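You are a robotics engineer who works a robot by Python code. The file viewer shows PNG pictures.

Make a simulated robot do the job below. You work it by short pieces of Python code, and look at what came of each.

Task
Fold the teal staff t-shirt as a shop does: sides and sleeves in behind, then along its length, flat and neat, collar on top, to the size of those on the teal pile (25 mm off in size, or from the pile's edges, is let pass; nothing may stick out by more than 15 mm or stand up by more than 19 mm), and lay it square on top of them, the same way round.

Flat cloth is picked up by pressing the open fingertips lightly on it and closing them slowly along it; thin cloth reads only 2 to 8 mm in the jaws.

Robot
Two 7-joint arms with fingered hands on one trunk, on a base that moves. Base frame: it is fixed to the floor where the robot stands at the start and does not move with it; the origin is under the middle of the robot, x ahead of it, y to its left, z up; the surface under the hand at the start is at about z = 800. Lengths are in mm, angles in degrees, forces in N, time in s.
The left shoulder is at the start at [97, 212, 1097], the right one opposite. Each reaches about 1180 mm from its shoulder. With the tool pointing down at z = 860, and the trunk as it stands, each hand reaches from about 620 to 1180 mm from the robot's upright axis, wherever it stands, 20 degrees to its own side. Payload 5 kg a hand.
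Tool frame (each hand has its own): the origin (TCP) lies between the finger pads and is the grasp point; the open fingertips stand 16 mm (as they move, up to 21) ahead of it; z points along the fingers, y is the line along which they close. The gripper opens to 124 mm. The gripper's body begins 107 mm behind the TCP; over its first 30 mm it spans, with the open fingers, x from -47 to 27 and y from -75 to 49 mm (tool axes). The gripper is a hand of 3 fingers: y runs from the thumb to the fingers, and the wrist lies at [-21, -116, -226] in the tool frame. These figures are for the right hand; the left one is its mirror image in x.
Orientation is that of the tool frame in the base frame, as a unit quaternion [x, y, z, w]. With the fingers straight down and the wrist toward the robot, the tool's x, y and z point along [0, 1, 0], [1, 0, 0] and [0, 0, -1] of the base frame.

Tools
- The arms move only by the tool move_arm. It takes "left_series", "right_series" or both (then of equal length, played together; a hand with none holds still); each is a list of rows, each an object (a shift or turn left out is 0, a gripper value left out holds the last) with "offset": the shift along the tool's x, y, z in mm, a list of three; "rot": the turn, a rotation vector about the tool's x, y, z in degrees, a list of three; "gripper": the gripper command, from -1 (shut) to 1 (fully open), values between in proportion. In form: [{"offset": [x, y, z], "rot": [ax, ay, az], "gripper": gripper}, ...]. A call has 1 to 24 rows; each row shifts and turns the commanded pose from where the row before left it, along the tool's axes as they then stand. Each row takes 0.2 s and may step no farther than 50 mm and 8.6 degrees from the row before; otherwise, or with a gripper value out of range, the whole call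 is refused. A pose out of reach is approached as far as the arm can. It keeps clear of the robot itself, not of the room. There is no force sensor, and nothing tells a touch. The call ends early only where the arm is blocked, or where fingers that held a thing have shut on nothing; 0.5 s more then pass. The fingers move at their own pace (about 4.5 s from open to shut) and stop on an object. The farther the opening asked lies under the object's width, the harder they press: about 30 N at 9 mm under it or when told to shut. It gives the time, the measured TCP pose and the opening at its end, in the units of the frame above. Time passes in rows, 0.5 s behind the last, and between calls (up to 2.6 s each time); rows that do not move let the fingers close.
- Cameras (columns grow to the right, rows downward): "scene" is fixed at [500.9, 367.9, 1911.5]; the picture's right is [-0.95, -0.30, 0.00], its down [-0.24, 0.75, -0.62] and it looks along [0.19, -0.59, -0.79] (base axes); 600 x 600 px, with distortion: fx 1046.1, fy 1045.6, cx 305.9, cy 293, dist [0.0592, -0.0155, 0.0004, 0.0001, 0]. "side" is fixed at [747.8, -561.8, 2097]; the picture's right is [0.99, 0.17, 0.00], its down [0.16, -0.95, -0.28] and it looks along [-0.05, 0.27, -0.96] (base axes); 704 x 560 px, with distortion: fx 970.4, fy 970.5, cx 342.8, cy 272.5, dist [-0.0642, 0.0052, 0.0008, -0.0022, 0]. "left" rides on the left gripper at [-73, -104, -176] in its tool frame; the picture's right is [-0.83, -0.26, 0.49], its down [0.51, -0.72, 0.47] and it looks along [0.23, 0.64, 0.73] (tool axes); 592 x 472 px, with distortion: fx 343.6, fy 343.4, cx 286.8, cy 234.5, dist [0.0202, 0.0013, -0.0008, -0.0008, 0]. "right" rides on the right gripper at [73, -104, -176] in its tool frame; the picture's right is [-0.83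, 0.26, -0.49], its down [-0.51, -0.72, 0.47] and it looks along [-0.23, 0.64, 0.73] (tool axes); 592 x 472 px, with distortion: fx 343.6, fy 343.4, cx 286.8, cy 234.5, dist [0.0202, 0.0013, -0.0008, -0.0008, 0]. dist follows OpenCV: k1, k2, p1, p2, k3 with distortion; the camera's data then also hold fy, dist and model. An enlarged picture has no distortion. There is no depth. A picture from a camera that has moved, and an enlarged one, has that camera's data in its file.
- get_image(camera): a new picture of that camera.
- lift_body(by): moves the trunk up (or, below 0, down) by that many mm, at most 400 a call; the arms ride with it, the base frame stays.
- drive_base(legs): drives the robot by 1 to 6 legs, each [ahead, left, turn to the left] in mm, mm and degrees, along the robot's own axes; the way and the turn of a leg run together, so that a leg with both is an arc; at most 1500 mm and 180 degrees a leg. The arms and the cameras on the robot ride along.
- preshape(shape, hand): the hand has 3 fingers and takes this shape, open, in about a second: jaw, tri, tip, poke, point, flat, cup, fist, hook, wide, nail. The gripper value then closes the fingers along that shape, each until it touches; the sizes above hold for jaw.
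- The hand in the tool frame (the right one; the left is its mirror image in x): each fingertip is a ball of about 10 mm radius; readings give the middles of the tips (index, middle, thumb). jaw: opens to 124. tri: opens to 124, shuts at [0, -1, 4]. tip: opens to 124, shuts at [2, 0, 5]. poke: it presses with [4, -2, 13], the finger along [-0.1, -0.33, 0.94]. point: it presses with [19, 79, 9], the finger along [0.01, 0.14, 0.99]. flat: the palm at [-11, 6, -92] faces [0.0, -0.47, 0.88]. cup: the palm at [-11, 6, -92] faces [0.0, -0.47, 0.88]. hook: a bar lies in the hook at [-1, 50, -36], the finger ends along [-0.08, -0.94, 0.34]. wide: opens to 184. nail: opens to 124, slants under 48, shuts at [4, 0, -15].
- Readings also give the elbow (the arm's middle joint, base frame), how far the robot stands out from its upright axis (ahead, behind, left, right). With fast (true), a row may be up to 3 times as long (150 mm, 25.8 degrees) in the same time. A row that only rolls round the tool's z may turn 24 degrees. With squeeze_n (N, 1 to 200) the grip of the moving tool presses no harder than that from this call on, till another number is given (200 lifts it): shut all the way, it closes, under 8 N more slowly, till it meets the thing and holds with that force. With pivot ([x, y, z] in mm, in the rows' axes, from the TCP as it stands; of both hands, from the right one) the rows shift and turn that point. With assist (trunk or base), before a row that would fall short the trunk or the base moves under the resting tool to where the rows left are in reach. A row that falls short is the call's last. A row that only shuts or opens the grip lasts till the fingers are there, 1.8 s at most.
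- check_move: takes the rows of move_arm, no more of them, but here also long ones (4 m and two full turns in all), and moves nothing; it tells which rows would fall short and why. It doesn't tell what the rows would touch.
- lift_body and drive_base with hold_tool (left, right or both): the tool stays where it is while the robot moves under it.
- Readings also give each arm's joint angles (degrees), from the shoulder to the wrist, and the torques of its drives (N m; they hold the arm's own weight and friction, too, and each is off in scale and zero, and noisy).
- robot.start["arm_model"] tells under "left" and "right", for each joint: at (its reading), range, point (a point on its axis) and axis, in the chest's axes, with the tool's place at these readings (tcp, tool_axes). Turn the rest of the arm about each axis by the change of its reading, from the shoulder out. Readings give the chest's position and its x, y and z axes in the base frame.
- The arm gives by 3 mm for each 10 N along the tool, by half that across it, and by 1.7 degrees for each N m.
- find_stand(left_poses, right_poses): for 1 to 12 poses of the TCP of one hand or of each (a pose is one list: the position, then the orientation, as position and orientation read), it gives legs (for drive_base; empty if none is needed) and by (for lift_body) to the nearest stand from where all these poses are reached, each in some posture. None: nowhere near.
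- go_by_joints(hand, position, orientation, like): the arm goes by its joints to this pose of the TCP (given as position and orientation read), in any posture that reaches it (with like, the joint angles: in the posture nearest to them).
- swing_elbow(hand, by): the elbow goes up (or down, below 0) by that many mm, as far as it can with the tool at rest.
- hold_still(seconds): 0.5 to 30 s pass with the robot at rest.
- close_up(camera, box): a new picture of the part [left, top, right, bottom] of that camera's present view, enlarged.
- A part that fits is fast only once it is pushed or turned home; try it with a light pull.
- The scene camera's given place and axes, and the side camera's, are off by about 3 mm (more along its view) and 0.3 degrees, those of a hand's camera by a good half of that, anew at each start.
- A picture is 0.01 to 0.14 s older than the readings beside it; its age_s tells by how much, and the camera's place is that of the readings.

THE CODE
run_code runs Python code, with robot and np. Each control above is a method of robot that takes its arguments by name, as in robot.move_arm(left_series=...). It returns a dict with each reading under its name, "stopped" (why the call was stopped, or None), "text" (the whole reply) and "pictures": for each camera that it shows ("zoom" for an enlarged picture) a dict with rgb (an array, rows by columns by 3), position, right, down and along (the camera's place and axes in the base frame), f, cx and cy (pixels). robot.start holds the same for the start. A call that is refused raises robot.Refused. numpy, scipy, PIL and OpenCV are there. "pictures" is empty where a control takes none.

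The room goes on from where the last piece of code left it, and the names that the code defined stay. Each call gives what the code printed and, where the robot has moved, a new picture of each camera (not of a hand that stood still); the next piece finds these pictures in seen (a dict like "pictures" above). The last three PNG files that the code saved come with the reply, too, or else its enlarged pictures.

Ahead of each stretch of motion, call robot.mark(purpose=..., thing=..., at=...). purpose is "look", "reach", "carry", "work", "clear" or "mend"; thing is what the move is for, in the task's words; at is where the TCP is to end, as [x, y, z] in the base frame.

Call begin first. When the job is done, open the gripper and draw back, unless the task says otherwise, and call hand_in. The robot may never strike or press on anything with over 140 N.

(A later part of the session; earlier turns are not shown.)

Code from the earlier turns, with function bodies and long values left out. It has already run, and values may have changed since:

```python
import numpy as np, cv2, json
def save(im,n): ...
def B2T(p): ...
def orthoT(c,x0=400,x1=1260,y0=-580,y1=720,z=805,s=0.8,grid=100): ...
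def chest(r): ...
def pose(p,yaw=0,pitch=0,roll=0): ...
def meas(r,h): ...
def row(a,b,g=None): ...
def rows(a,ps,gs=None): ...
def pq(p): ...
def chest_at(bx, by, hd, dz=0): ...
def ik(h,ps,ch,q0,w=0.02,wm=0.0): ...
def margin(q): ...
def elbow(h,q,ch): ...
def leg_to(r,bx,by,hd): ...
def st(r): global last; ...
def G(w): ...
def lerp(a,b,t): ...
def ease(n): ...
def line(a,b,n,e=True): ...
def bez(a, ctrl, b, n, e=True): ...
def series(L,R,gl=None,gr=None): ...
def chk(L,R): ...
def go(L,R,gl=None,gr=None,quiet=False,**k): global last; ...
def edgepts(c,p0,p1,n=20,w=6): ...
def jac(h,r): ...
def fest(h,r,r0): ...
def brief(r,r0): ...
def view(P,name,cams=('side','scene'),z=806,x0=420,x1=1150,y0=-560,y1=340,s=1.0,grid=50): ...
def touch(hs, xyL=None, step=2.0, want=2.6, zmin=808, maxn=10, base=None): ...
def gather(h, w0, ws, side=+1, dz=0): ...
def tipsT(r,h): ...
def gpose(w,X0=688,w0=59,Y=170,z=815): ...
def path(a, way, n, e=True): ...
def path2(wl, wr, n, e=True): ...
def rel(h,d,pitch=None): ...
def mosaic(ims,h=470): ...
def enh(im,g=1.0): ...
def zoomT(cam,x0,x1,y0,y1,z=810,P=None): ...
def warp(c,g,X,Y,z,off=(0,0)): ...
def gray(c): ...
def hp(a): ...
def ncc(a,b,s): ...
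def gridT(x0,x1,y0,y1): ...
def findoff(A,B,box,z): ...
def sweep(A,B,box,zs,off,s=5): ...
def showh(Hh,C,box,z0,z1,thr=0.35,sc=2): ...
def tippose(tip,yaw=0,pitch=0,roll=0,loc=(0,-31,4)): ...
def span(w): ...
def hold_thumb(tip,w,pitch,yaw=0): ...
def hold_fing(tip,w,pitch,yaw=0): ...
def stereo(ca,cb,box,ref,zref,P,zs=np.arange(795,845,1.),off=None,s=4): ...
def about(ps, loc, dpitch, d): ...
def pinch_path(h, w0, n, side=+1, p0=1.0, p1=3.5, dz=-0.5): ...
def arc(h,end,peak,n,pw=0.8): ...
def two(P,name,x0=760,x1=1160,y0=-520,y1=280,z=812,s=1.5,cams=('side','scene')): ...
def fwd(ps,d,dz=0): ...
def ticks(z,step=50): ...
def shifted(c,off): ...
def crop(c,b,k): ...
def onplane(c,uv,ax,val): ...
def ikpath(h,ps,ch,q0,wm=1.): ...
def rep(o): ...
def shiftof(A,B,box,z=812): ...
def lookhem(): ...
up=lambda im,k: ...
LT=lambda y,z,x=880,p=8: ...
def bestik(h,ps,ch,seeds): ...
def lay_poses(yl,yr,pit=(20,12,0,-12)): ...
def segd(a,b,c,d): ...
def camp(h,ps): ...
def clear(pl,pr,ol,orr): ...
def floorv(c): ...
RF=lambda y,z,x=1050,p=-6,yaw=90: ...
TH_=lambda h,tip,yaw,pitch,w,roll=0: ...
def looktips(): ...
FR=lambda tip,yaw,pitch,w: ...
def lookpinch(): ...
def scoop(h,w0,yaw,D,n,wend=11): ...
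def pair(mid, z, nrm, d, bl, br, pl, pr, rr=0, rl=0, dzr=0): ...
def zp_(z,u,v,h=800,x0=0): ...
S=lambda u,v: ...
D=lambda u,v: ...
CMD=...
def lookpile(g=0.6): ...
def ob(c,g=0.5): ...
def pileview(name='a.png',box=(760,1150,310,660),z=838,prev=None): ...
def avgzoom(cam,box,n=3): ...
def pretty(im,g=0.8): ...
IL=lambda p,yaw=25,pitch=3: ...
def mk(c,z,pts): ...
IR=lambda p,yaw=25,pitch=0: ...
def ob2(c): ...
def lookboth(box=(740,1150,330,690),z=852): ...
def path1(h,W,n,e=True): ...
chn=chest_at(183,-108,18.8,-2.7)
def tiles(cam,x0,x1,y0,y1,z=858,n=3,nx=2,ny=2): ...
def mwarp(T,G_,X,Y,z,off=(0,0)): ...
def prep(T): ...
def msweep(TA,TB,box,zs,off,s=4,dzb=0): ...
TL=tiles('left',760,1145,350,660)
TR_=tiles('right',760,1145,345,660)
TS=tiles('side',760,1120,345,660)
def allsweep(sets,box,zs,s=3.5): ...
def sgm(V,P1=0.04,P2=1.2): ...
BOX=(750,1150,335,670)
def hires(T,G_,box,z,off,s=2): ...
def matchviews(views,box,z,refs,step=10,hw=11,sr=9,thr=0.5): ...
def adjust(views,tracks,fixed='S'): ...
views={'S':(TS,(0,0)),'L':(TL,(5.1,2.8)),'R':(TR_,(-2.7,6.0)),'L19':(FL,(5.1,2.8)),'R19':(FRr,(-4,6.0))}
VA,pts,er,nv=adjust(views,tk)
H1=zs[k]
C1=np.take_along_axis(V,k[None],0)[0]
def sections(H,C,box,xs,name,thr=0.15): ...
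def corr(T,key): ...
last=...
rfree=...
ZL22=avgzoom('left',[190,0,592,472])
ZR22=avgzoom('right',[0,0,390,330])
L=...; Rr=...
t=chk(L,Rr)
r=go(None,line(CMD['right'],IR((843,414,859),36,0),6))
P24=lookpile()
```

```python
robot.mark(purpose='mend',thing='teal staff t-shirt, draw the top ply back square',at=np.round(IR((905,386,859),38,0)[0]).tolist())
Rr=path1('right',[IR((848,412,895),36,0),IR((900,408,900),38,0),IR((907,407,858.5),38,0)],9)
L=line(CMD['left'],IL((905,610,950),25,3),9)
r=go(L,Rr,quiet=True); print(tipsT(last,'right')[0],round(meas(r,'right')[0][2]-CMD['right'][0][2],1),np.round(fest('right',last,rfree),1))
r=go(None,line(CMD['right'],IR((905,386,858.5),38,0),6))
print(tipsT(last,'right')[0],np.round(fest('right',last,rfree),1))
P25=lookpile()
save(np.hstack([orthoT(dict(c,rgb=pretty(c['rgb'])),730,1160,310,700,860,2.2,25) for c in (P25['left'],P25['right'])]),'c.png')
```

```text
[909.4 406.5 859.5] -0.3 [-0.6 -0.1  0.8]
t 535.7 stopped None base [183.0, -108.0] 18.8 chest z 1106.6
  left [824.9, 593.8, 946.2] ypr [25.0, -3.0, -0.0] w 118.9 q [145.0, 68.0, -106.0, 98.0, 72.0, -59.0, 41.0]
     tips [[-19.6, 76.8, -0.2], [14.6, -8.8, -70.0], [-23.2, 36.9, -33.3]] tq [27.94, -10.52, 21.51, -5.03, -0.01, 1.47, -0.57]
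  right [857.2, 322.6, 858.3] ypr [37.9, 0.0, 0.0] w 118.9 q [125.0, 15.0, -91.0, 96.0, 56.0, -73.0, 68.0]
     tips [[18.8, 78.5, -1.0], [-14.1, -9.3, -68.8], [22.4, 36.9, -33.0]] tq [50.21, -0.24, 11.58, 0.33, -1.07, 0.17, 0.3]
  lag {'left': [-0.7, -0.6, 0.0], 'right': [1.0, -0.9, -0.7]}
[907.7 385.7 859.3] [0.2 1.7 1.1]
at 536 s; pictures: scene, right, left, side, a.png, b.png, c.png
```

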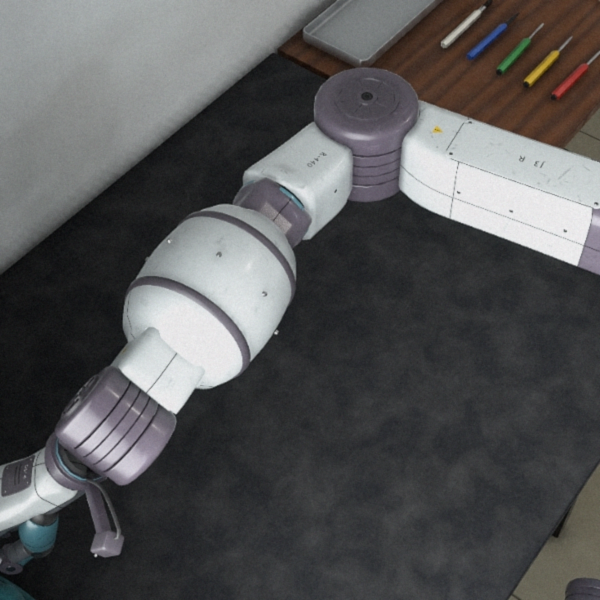

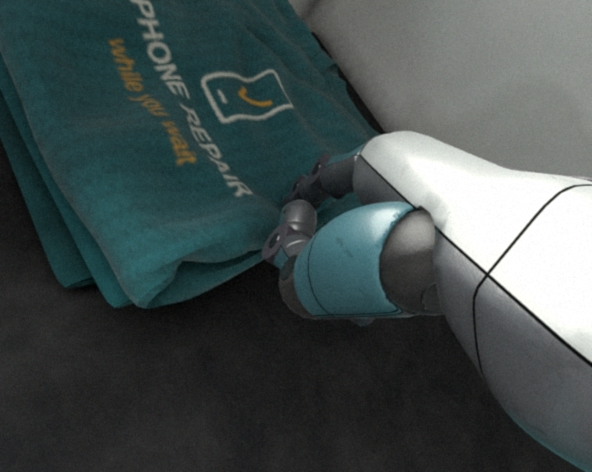

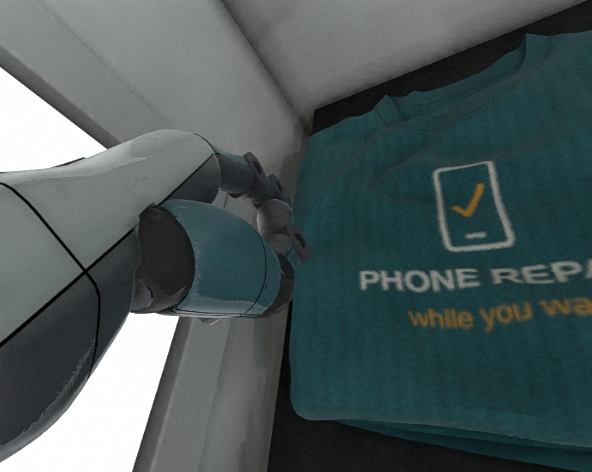

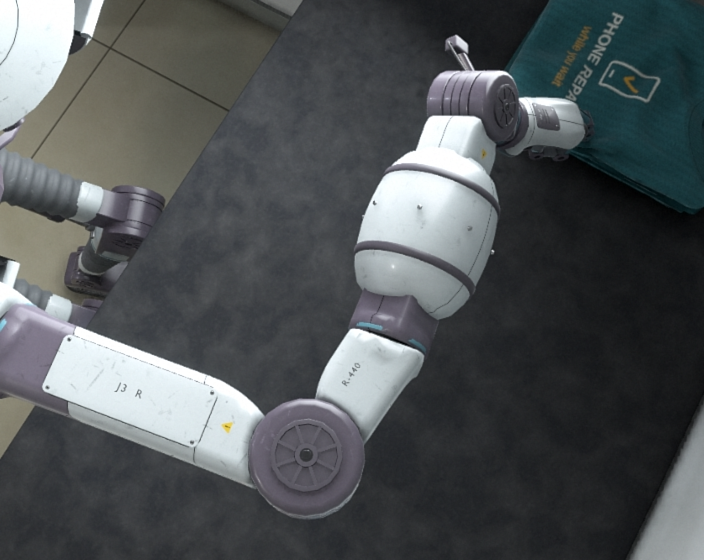

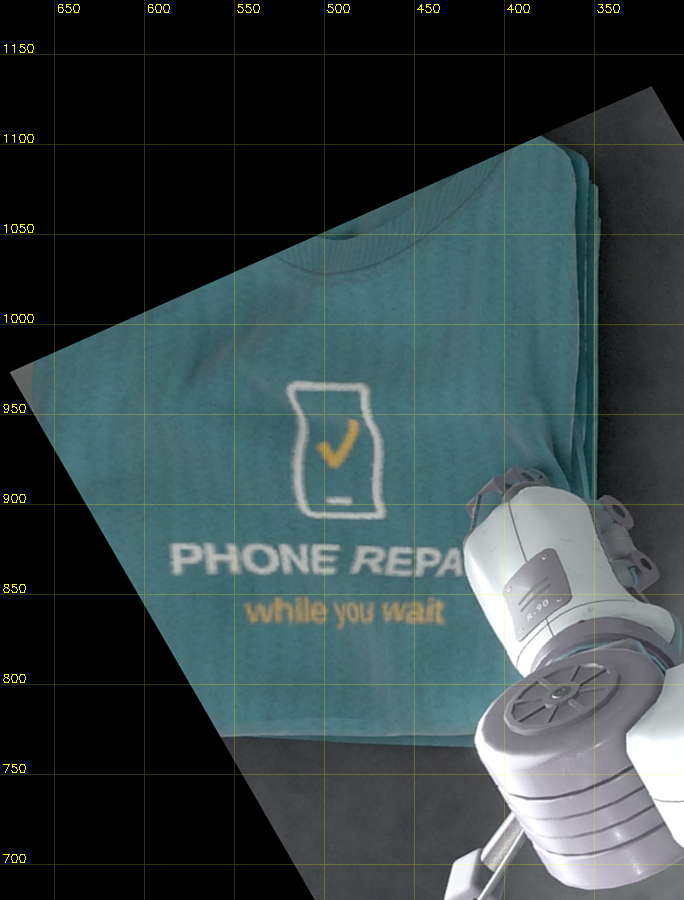

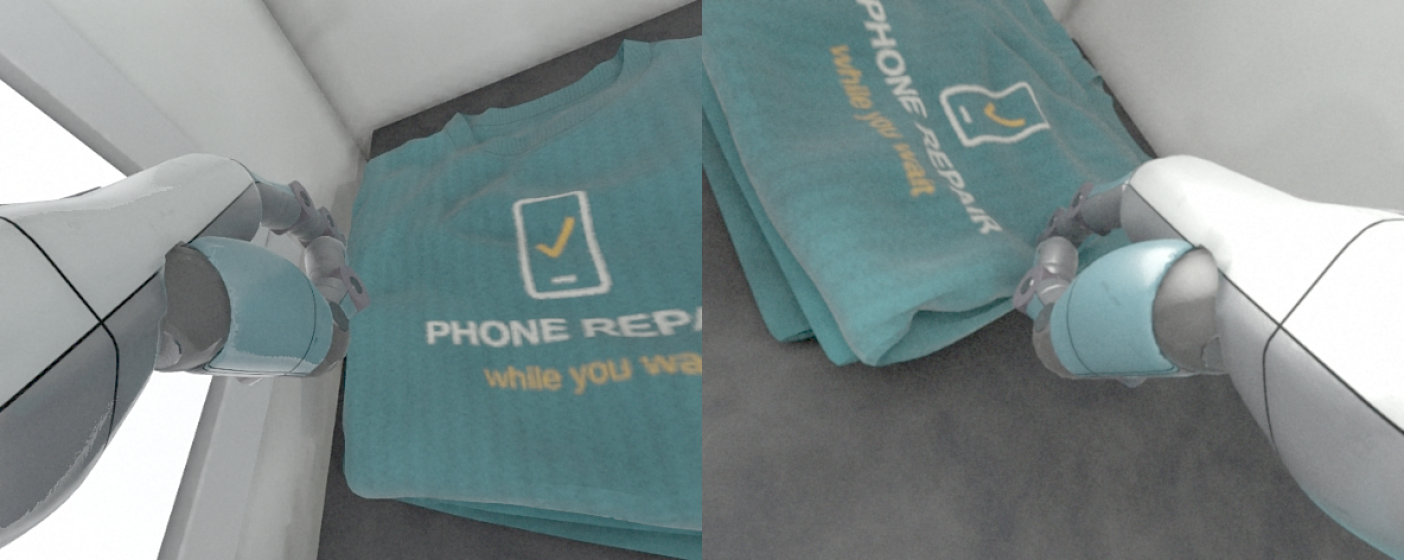

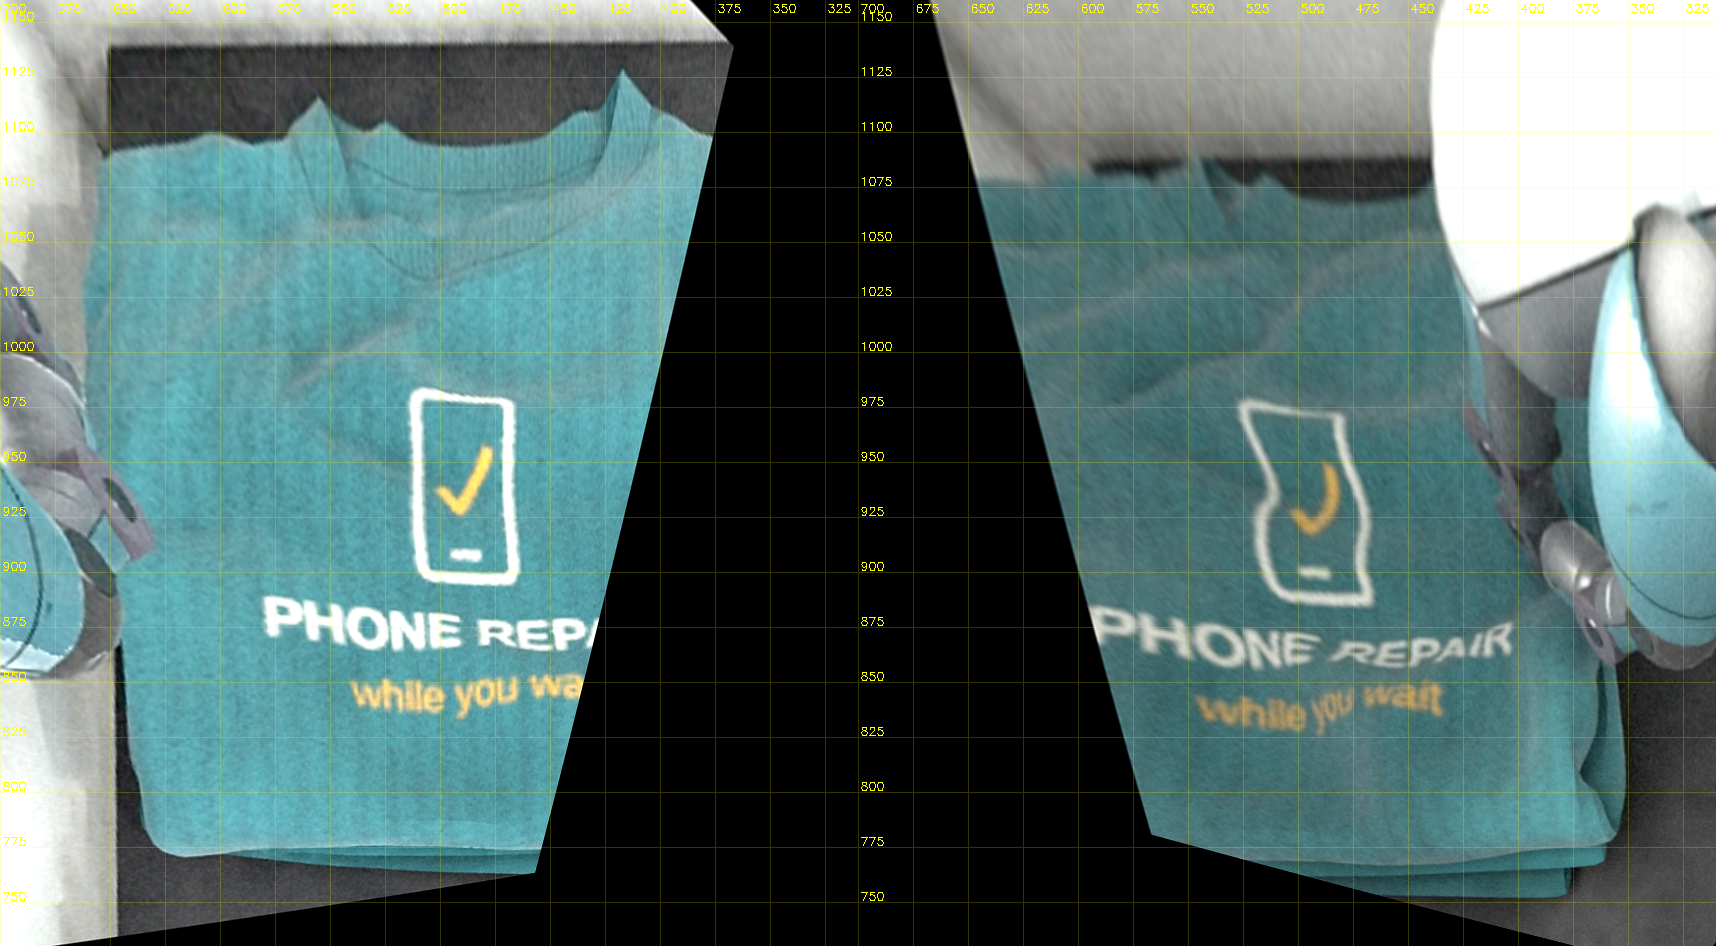

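```python
tr=pose([815,235,975],30,2)
robot.mark(purpose='look',thing='teal staff t-shirt, heights and outline',at=np.round(tr[0]).tolist())
Rr=path1('right',[IR((903,380,905),38,0),tr],9); L=line(CMD['left'],pose([800,604,985],24,3),9)
t=chk(L,Rr)
def survey(box=BOX,extra={},z1=895):
    global views,VA,TL,TR_,TS,H1,C1
    TL=tiles('left',760,1145,350,670,ny=2,nx=3); TR_=tiles('right',760,1145,345,670,nx=3); TS=tiles('side',760,1120,340,670)
    views={'S':(TS,(0,0)),'L':(TL,(5.1,2.8)),'R':(TR_,(-2.7,6.0))}; views.update(extra)
    tk=matchviews(views,(745,1150,325,680),864.,['L','S']); VA,pts,er,nv=adjust(views,tk)
    zs=np.arange(832,z1,1.); V,N=allsweep(list(VA.values()),box,zs,s=3)
    k=sgm(V/np.sqrt(np.maximum(N,1)),0.05,2.0); H1=zs[k]; C1=np.take_along_axis(V,k[None],0)[0]
    return showh(H1,C1,box,840,890,0.12,2.2)
if 'every row' in t:
    r=go(L,Rr); print(B2T(np.array(last['left_elbow'])))
    im=survey()
    ZL26=avgzoom('left',[250,0,592,472],3); ZR26=avgzoom('right',[0,0,330,400],3); ZS26=avgzoom('side',[470,0,704,250],2)
    ZL26c=corr([ZL26],'L')[0]; ZR26c=corr([ZR26],'R')[0]
    save(np.hstack([im,orthoT(dict(ZS26,rgb=pretty(ZS26['rgb'])),750,1150,310,690,855,2.2,25)]),'a.png')
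    save(mosaic([pretty(ZL26['rgb']),pretty(ZR26['rgb'])],720),'b.png')
    save(np.hstack([orthoT(dict(c,rgb=pretty(c['rgb'])),730,1160,310,700,860,2.2,25) for c in (ZL26c,ZR26c)]),'c.png')
    print([np.round(B2T(np.array(c['position']))) for c in (ZL26c,ZR26c)])
```

```text
every row is in reach
left fingertips at the last pose, as now bent (base frame): [[1036.0, 277.0, 990.0], [946.0, 304.0, 1055.0], [995.0, 270.0, 1020.0]]
right fingertips at the last pose, as now bent (base frame): [[920.0, -31.0, 977.0], [838.0, -78.0, 1043.0], [878.0, -34.0, 1009.0]]
t 538.1 stopped None base [183.0, -108.0] 18.8 chest z 1106.5
  left [799.3, 603.4, 985.3] ypr [23.8, -3.1, 0.1] w 118.9 q [148.0, 71.0, -105.0, 99.0, 75.0, -62.0, 37.0]
     tips [[-19.6, 76.8, -0.2], [14.6, -8.8, -70.0], [-23.2, 36.9, -33.3]] tq [27.1, -9.05, 22.18, -5.31, 0.12, 1.68, -0.5]
  right [816.6, 233.6, 974.1] ypr [30.0, -2.2, 0.1] w 0.0 q [133.0, 23.0, -86.0, 112.0, 61.0, -86.0, 78.0]
     tips [[19.0, 78.5, 0.1], [-14.1, -9.3, -68.8], [22.4, 36.9, -33.0]] tq [47.92, -0.55, 11.63, -2.61, -1.87, 0.25, 0.36]
  lag {'left': [-0.7, -0.6, 0.3], 'right': [1.6, -1.4, -0.9]}
[ 233.70959398  598.51217672 1158.        ]
S 660 [0. 0. 0.] [0. 0. 0.]
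L 602 [-0.1 -2.5 -3.3] [ 0.13  0.45 -0.14]
R 598 [ 1.6 -4.9  0.3] [-0.05 -0.05 -0.29]
res [0.08637597 0.19000201 0.37180597]
[array([ 724.,  488., 1153.]), array([ 686.,  236., 1147.])]
at 538 s; pictures: scene, right, left, side, a.png, b.png, c.png
```

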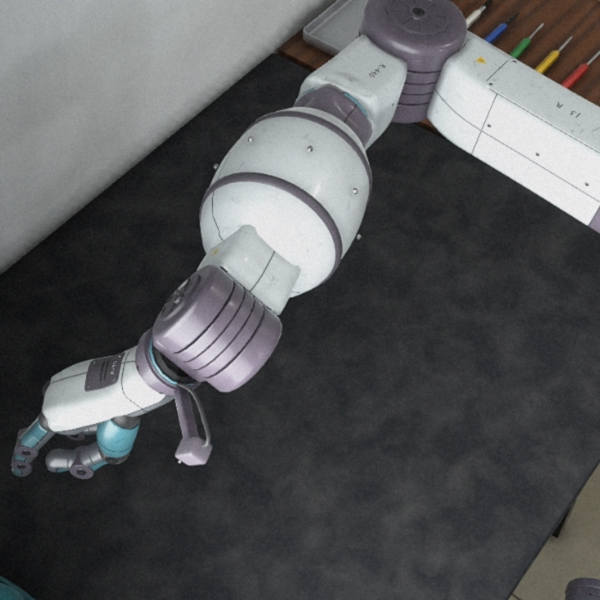

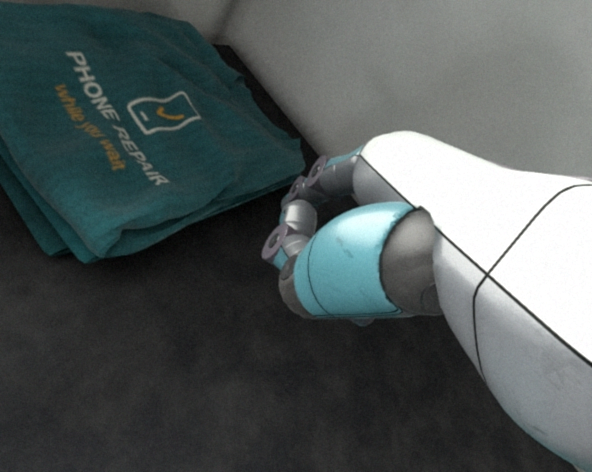

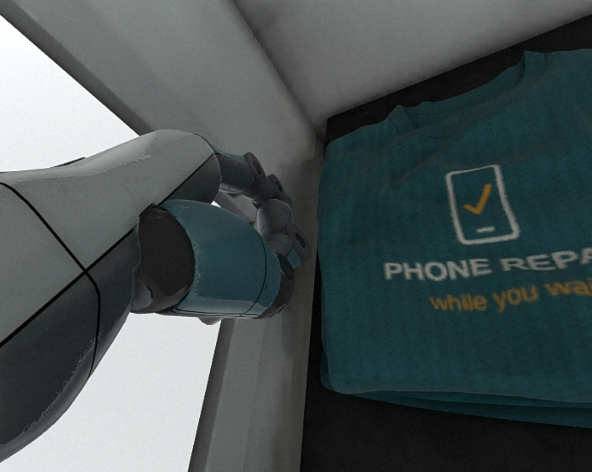

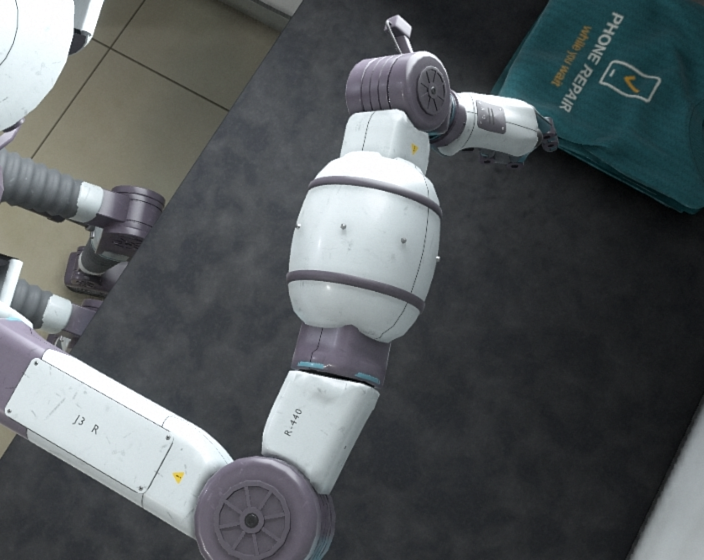

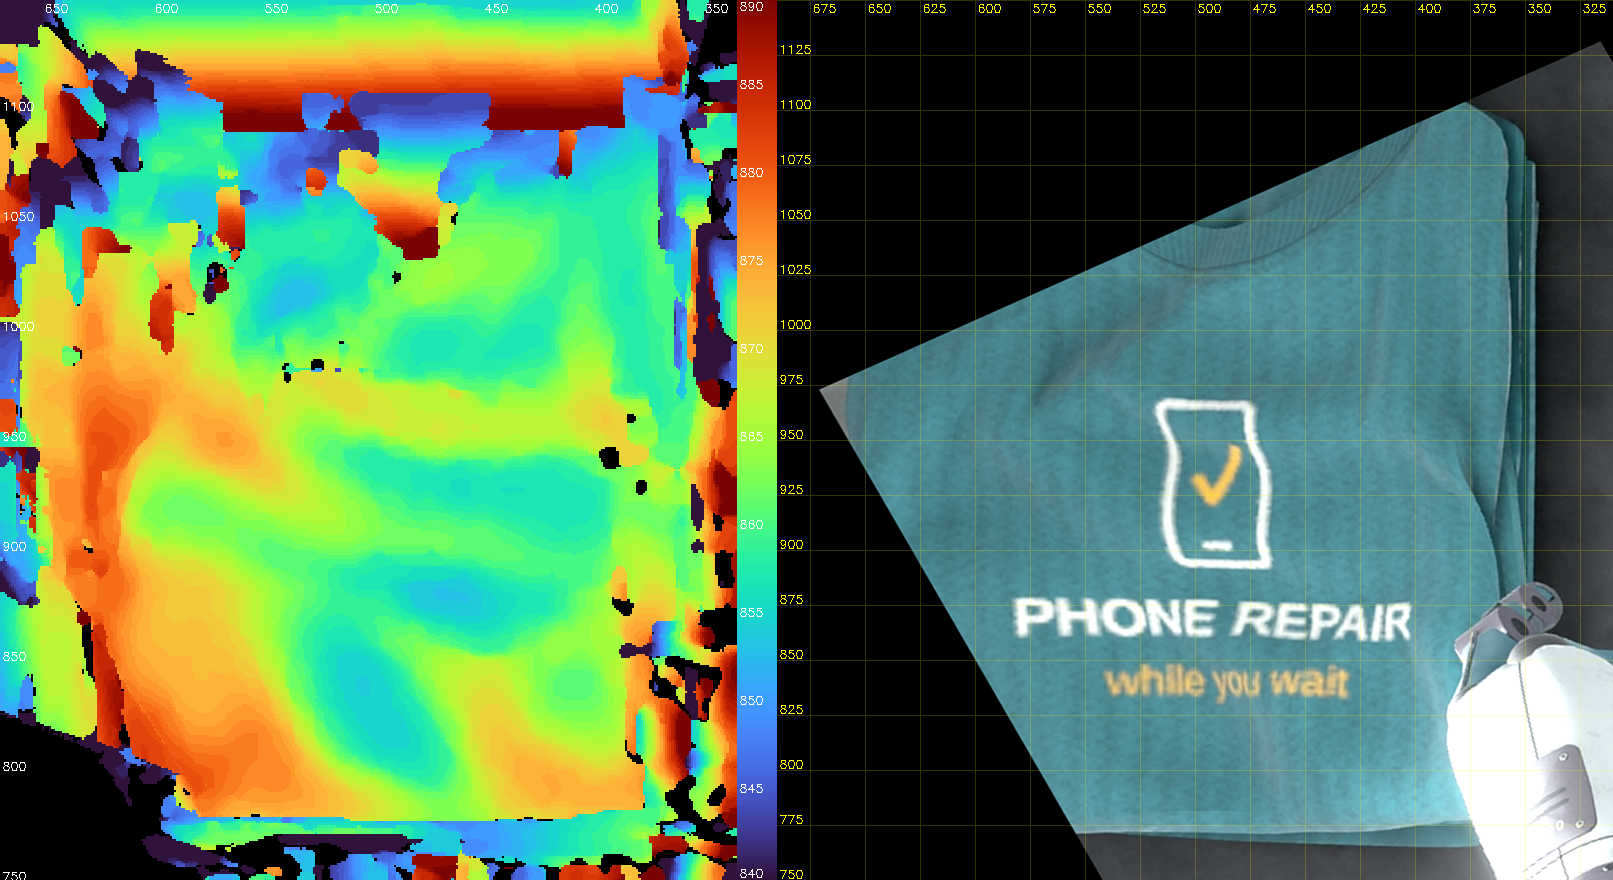

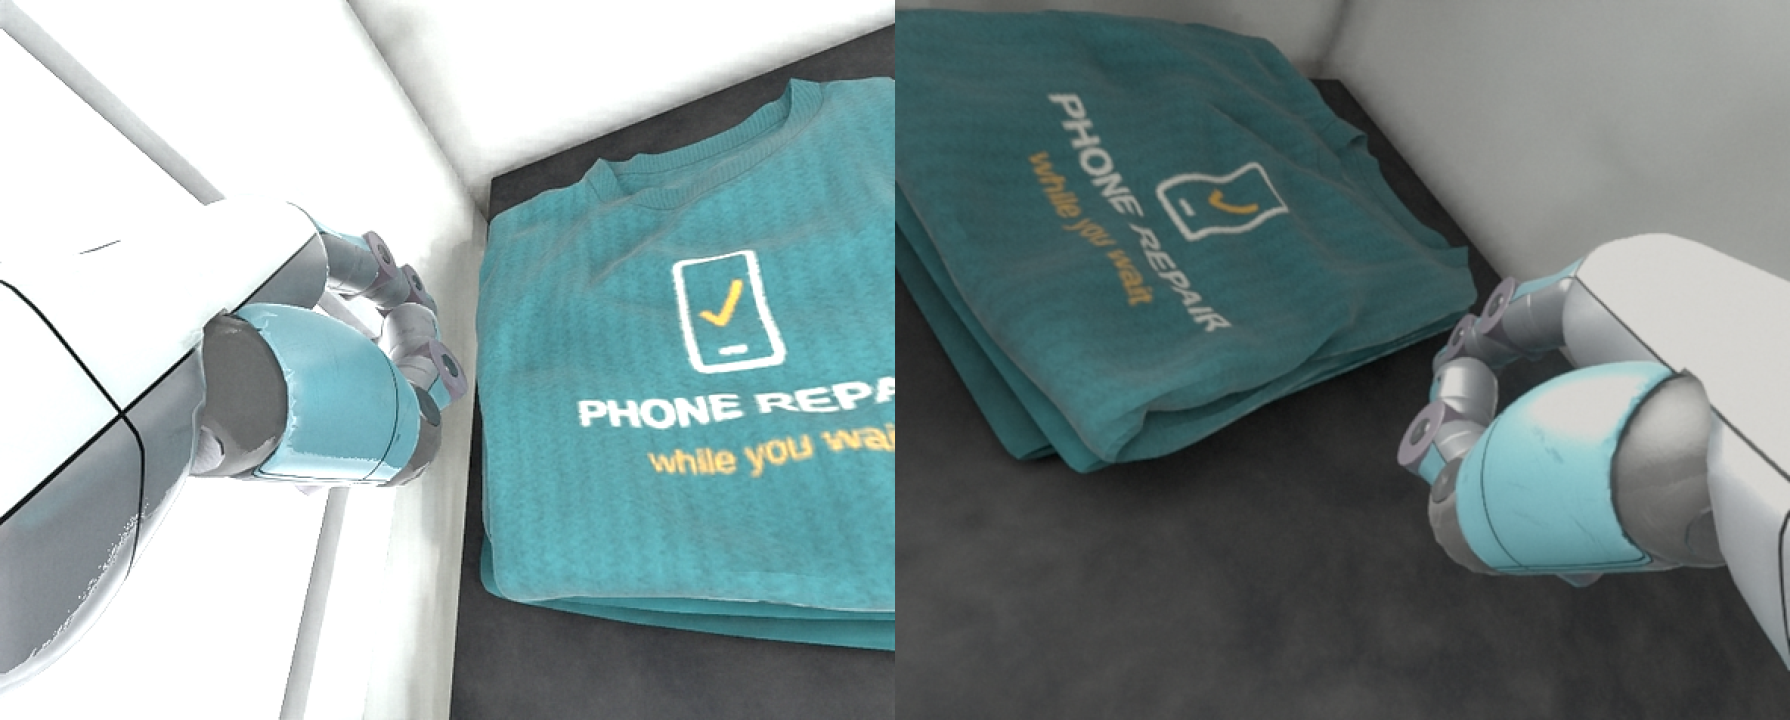

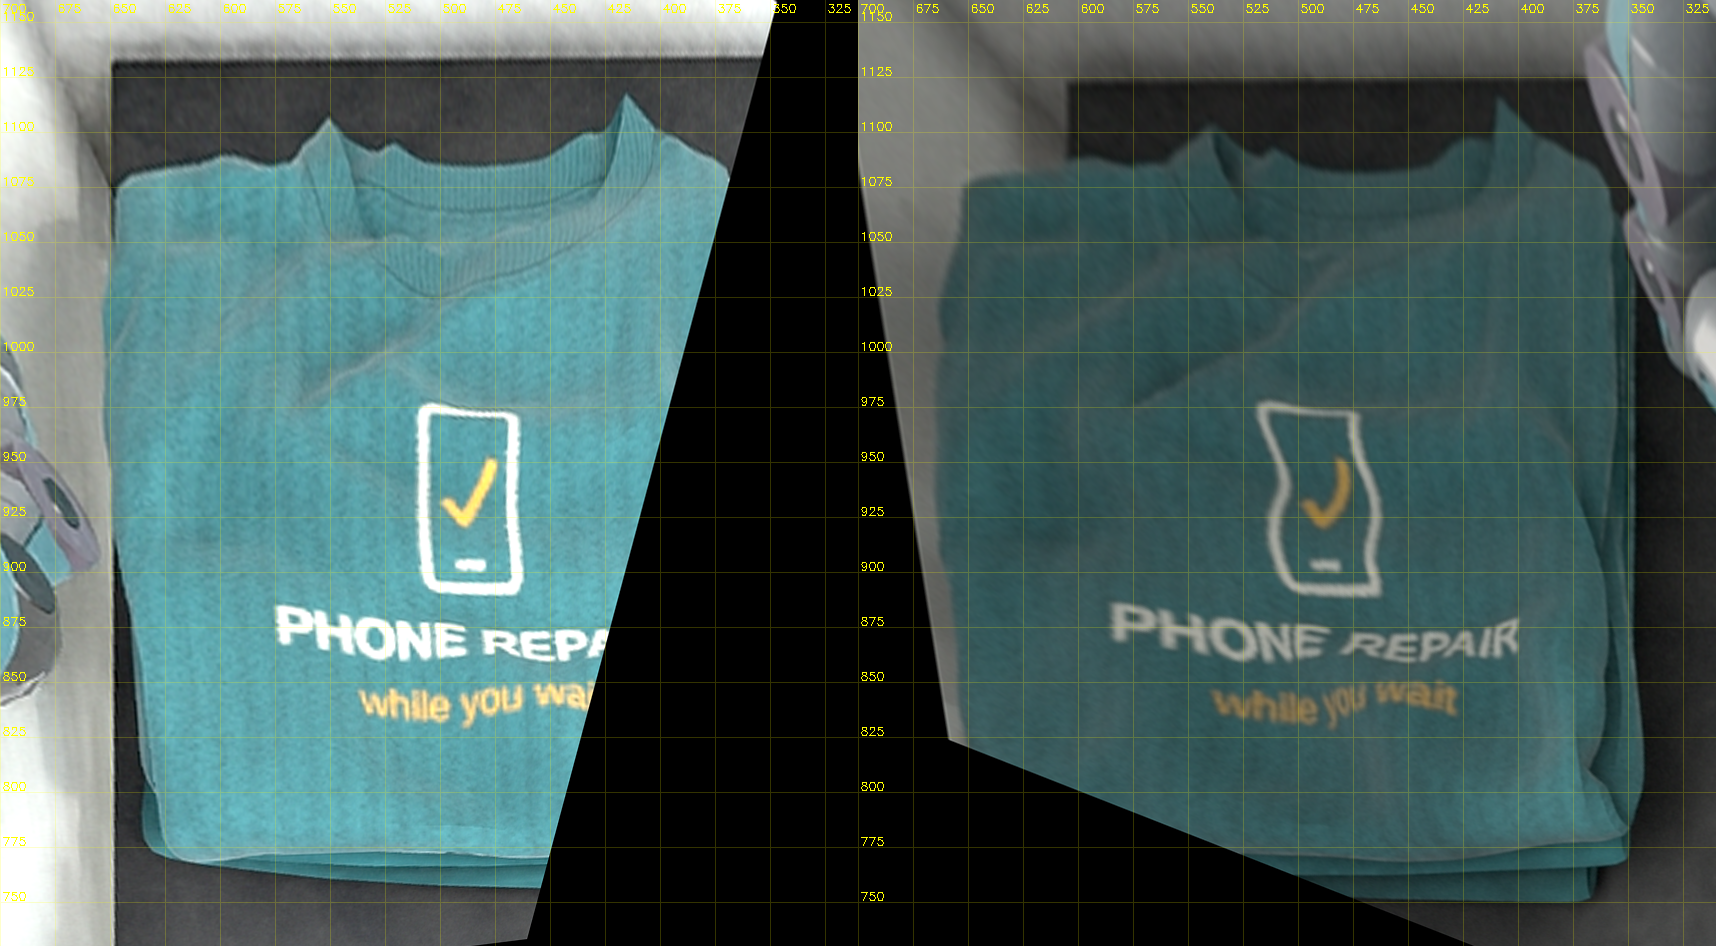

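```python
H26,C26=H1.copy(),C1.copy()
stn=[(797,606),(838,616),(880,625),(922,629),(964,629)]
robot.mark(purpose='work',thing='teal staff t-shirt, pat the left edge flat',at=np.round(IL((964,629,862))[0]).tolist())
W=[IL((x,y,863),26,3) for x,y in stn]
rep(ikpath('left',[W[0],W[-1]],chn,last['left_joint angles']))
def dabs(h,fn,stn,zlo,zhi,inw,**k):
    P=[]
    for n,(x,y) in enumerate(stn):
        if n>0: P+=[fn(((x+stn[n-1][0])/2,(y+stn[n-1][1])/2+inw/2,zhi+3),**k),fn((x,y+inw,zhi),**k)]
        P+=[fn((x,y+inw/2,(zhi+zlo)/2),**k),fn((x,y,zlo),**k),fn((x,y,zlo),**k),fn((x,y,zlo),**k),fn((x,y,zhi),**k)]
    return P
L0=path1('left',[IL((800,606,945),26,3),IL((stn[0][0],stn[0][1]+5,897),26,3)],7)
t=chk(L0,None)
D=dabs('left',IL,stn,862.5,897,5,yaw=26,pitch=3); print(len(D))
```

```text
[128, 82, -95, 111, 62, -57, 46] m 33 e 0.0 elbow [154, 600, 1096] wrist [594, 552, 1078]
     [122, 62, -87, 87, 64, -57, 40] m 48 e 0.0 elbow [318, 590, 1081] wrist [761, 575, 1078]
every row is in reach
left fingertips at the last pose, as now bent (base frame): [[956.0, 298.0, 898.0], [865.0, 322.0, 963.0], [915.0, 290.0, 929.0]]
33
at 538 s; pictures: scene, side
```

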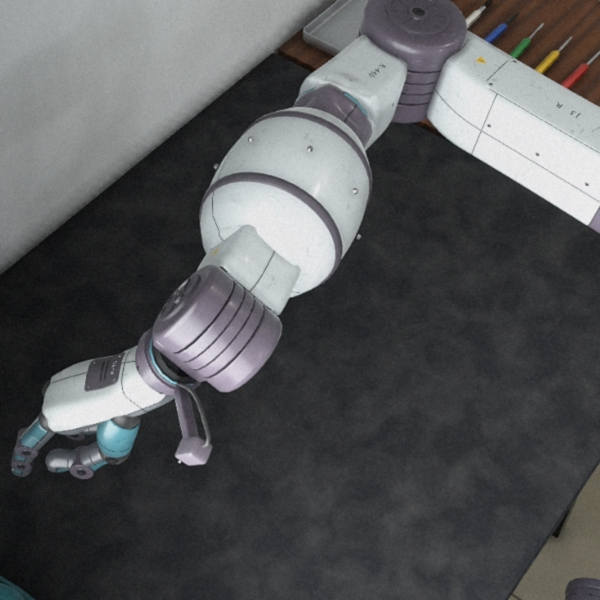

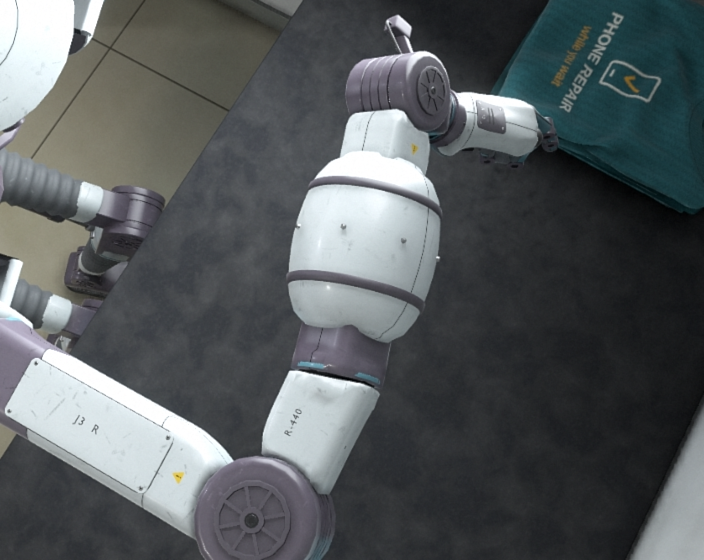

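```python
import inspect
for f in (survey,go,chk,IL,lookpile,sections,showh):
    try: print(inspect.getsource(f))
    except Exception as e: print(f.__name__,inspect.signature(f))
print(len(L0),len(D))
for p in D[:8]: print(p)
im=survey()
print(type(im))
```

```text
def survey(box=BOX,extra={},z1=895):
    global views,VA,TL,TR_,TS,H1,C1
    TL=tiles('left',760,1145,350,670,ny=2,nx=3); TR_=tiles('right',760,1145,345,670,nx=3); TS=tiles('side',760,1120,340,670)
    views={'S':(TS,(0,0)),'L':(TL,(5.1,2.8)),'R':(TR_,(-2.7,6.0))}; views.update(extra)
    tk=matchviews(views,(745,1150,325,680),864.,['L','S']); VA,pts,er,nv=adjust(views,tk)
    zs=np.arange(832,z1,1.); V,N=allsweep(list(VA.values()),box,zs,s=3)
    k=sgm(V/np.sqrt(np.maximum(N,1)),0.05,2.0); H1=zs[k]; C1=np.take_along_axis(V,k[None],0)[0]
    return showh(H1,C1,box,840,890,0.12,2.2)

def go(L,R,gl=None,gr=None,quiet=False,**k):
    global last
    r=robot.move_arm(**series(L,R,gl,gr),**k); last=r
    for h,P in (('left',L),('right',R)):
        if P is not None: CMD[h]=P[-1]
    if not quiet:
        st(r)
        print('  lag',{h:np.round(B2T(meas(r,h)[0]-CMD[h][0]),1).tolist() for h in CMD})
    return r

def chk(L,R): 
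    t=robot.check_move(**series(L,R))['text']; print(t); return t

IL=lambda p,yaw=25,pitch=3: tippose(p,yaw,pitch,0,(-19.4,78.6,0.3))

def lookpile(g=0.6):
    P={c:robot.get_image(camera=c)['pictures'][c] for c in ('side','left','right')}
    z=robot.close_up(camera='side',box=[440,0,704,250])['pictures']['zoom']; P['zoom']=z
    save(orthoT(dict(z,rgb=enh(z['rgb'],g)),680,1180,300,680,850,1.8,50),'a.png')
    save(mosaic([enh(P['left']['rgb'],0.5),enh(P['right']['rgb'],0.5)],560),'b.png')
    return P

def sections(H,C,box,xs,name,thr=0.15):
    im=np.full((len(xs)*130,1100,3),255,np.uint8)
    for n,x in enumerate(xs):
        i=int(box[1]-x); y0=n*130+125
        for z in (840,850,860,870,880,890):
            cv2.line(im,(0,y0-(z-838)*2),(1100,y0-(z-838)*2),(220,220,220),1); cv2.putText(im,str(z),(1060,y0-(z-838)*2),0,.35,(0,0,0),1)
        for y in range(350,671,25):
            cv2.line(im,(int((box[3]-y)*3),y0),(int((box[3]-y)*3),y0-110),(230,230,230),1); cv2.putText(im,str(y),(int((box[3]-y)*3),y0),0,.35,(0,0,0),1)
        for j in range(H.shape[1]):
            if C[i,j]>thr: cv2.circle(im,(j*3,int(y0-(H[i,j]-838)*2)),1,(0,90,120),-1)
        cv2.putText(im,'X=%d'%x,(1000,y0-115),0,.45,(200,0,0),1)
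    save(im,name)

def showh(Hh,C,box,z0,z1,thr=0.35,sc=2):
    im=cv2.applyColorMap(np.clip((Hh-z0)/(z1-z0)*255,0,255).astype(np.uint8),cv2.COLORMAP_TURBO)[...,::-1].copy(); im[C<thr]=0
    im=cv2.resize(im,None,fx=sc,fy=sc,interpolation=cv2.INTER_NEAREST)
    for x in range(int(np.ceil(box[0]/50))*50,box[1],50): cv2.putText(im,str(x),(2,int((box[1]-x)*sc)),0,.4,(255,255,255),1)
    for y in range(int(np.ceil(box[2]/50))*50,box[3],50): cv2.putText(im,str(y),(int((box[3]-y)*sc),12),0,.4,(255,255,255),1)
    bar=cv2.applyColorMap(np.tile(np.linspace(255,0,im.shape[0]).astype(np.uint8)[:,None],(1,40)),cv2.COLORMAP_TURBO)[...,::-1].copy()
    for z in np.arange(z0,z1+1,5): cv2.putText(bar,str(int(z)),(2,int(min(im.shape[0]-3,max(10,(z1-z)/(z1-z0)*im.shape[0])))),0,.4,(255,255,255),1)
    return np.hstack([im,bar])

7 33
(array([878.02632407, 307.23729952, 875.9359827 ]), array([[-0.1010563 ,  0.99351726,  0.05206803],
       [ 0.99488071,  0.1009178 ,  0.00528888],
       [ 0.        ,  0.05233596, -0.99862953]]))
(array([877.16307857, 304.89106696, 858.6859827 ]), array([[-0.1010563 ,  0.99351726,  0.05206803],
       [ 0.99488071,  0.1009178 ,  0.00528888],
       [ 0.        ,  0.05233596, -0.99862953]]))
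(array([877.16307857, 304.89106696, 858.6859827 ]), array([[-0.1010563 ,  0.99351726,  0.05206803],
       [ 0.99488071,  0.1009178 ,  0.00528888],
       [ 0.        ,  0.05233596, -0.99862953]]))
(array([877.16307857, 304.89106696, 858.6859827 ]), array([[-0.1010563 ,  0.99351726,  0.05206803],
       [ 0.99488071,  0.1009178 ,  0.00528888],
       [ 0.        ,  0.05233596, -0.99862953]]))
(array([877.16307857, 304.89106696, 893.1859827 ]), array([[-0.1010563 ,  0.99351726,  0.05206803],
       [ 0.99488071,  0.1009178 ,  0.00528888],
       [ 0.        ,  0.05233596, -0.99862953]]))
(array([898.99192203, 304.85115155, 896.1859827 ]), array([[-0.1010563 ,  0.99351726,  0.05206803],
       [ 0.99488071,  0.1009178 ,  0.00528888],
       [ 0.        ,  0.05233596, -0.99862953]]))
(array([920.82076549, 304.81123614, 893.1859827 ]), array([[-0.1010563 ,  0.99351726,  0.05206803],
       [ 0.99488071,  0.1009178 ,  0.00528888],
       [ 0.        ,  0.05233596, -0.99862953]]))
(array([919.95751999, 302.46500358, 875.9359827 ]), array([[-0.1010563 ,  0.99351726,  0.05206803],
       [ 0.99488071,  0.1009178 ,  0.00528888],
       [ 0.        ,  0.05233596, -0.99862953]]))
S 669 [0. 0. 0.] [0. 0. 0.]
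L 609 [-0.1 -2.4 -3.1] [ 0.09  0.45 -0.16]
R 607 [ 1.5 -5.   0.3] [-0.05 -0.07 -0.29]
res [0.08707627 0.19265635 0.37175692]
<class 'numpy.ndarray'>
at 538 s; pictures: 1281_zoom.png, 1282_zoom.png, 1283_zoom.png
```

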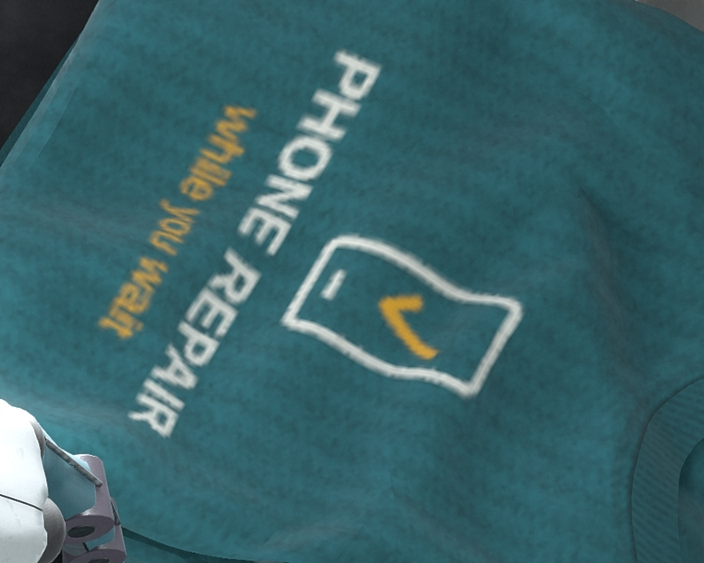

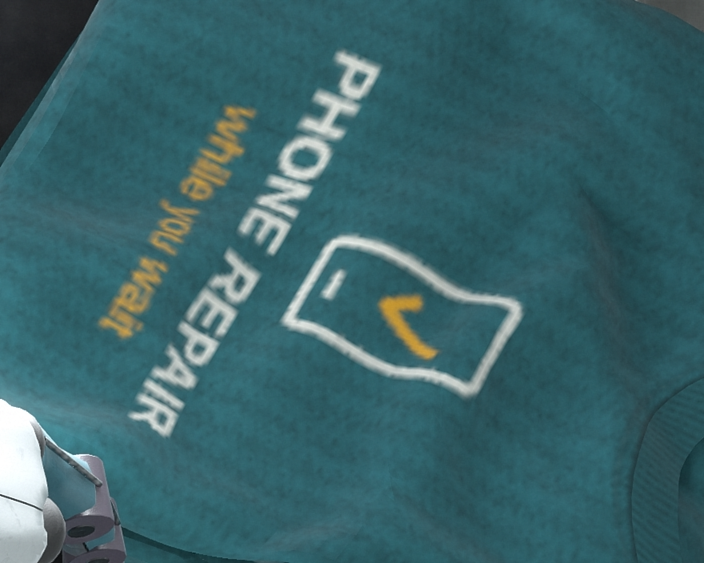

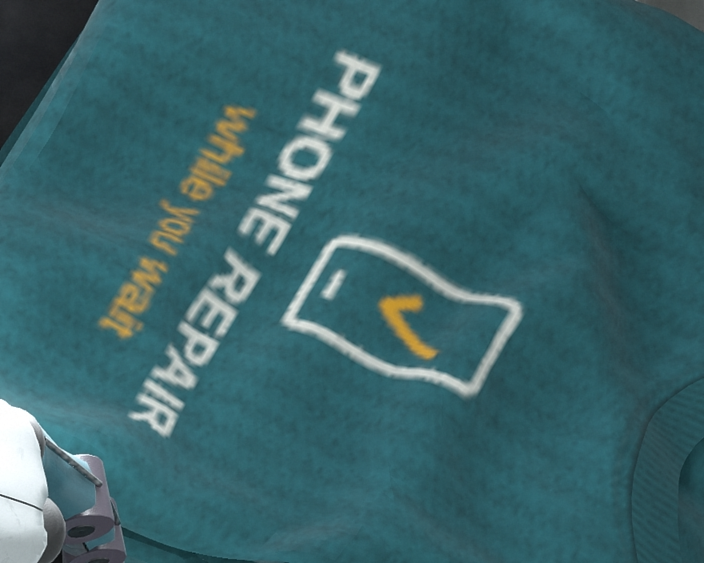

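```python
H27,C27=H1.copy(),C1.copy()
P=lookpile(); save(im,'c.png')
```

```text
at 538 s; pictures: a.png, b.png, c.png
```

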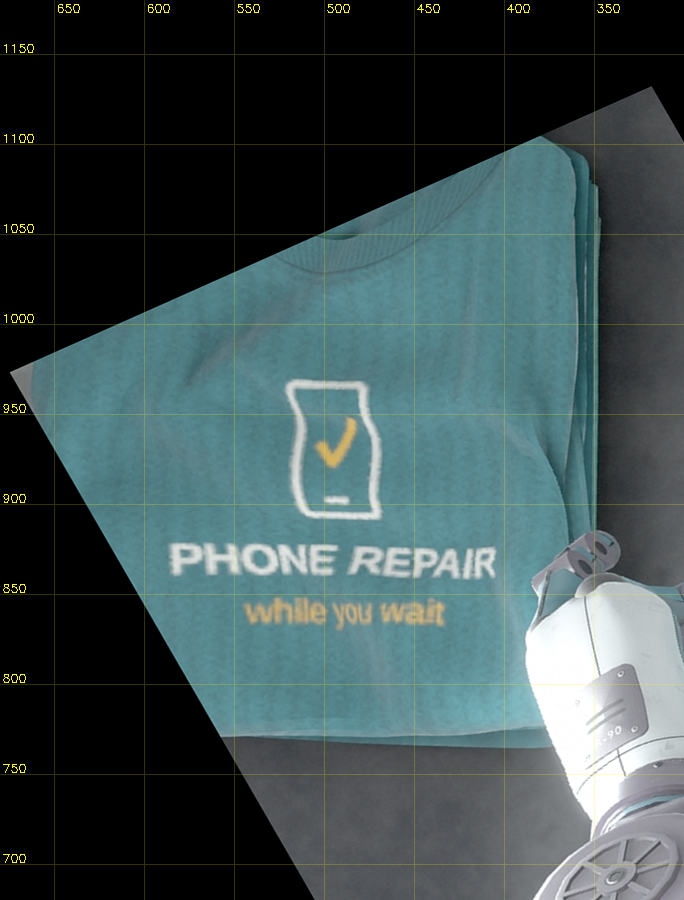

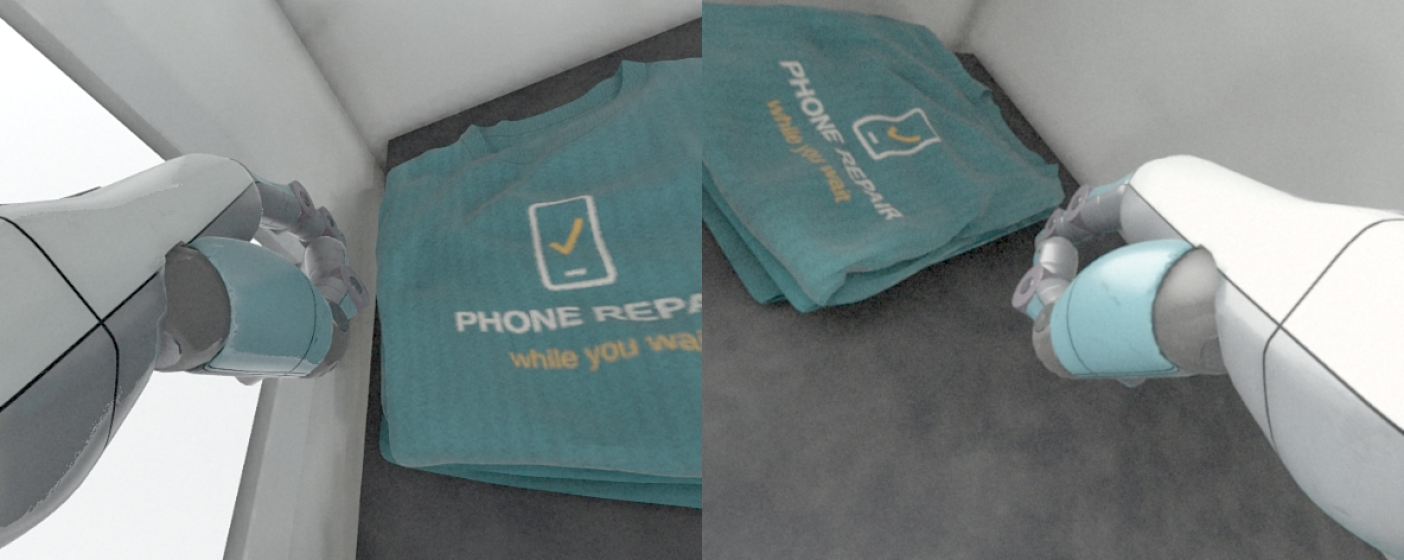

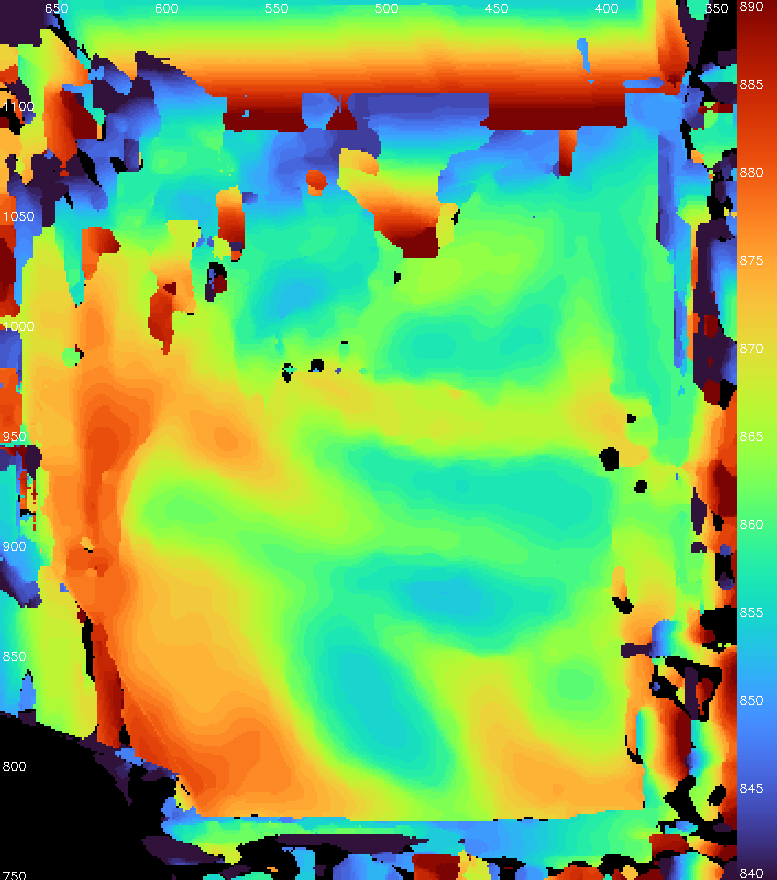

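```python
robot.mark(purpose='reach',thing='left edge of the folded teal t-shirt',at=L0[-1][0].tolist())
r=go(L0,None)
tipsT(r) if 'tipsT' in globals() else None
print(r['text'][:1500])
```

```text
t 540.1 stopped None base [183.0, -108.0] 18.8 chest z 1106.4
  left [717.5, 593.6, 893.3] ypr [26.0, -3.1, 0.0] w 118.9 q [145.0, 82.0, -109.0, 112.0, 66.0, -58.0, 44.0]
     tips [[-19.6, 76.8, -0.2], [14.6, -8.8, -70.0], [-23.2, 36.9, -33.3]] tq [21.12, -7.93, 22.17, -4.51, -0.24, 2.02, -0.63]
  right [816.1, 233.7, 974.4] ypr [30.0, -2.1, -0.0] w 0.0 q [133.0, 23.0, -86.0, 112.0, 61.0, -86.0, 78.0]
     tips [[19.0, 78.5, 0.1], [-14.1, -9.3, -68.8], [22.4, 36.9, -33.0]] tq [46.78, 0.16, 11.69, -2.85, -1.85, 0.28, 0.24]
  lag {'left': [-0.5, -0.5, 0.1], 'right': [1.1, -1.3, -0.6]}
Traceback (most recent call last):
  File "code203", line 3, in <module>
    tipsT(r) if 'tipsT' in globals() else None
    ~~~~~^^^
TypeError: tipsT() missing 1 required positional argument: 'h'
at 540 s; pictures: scene, left, side
```

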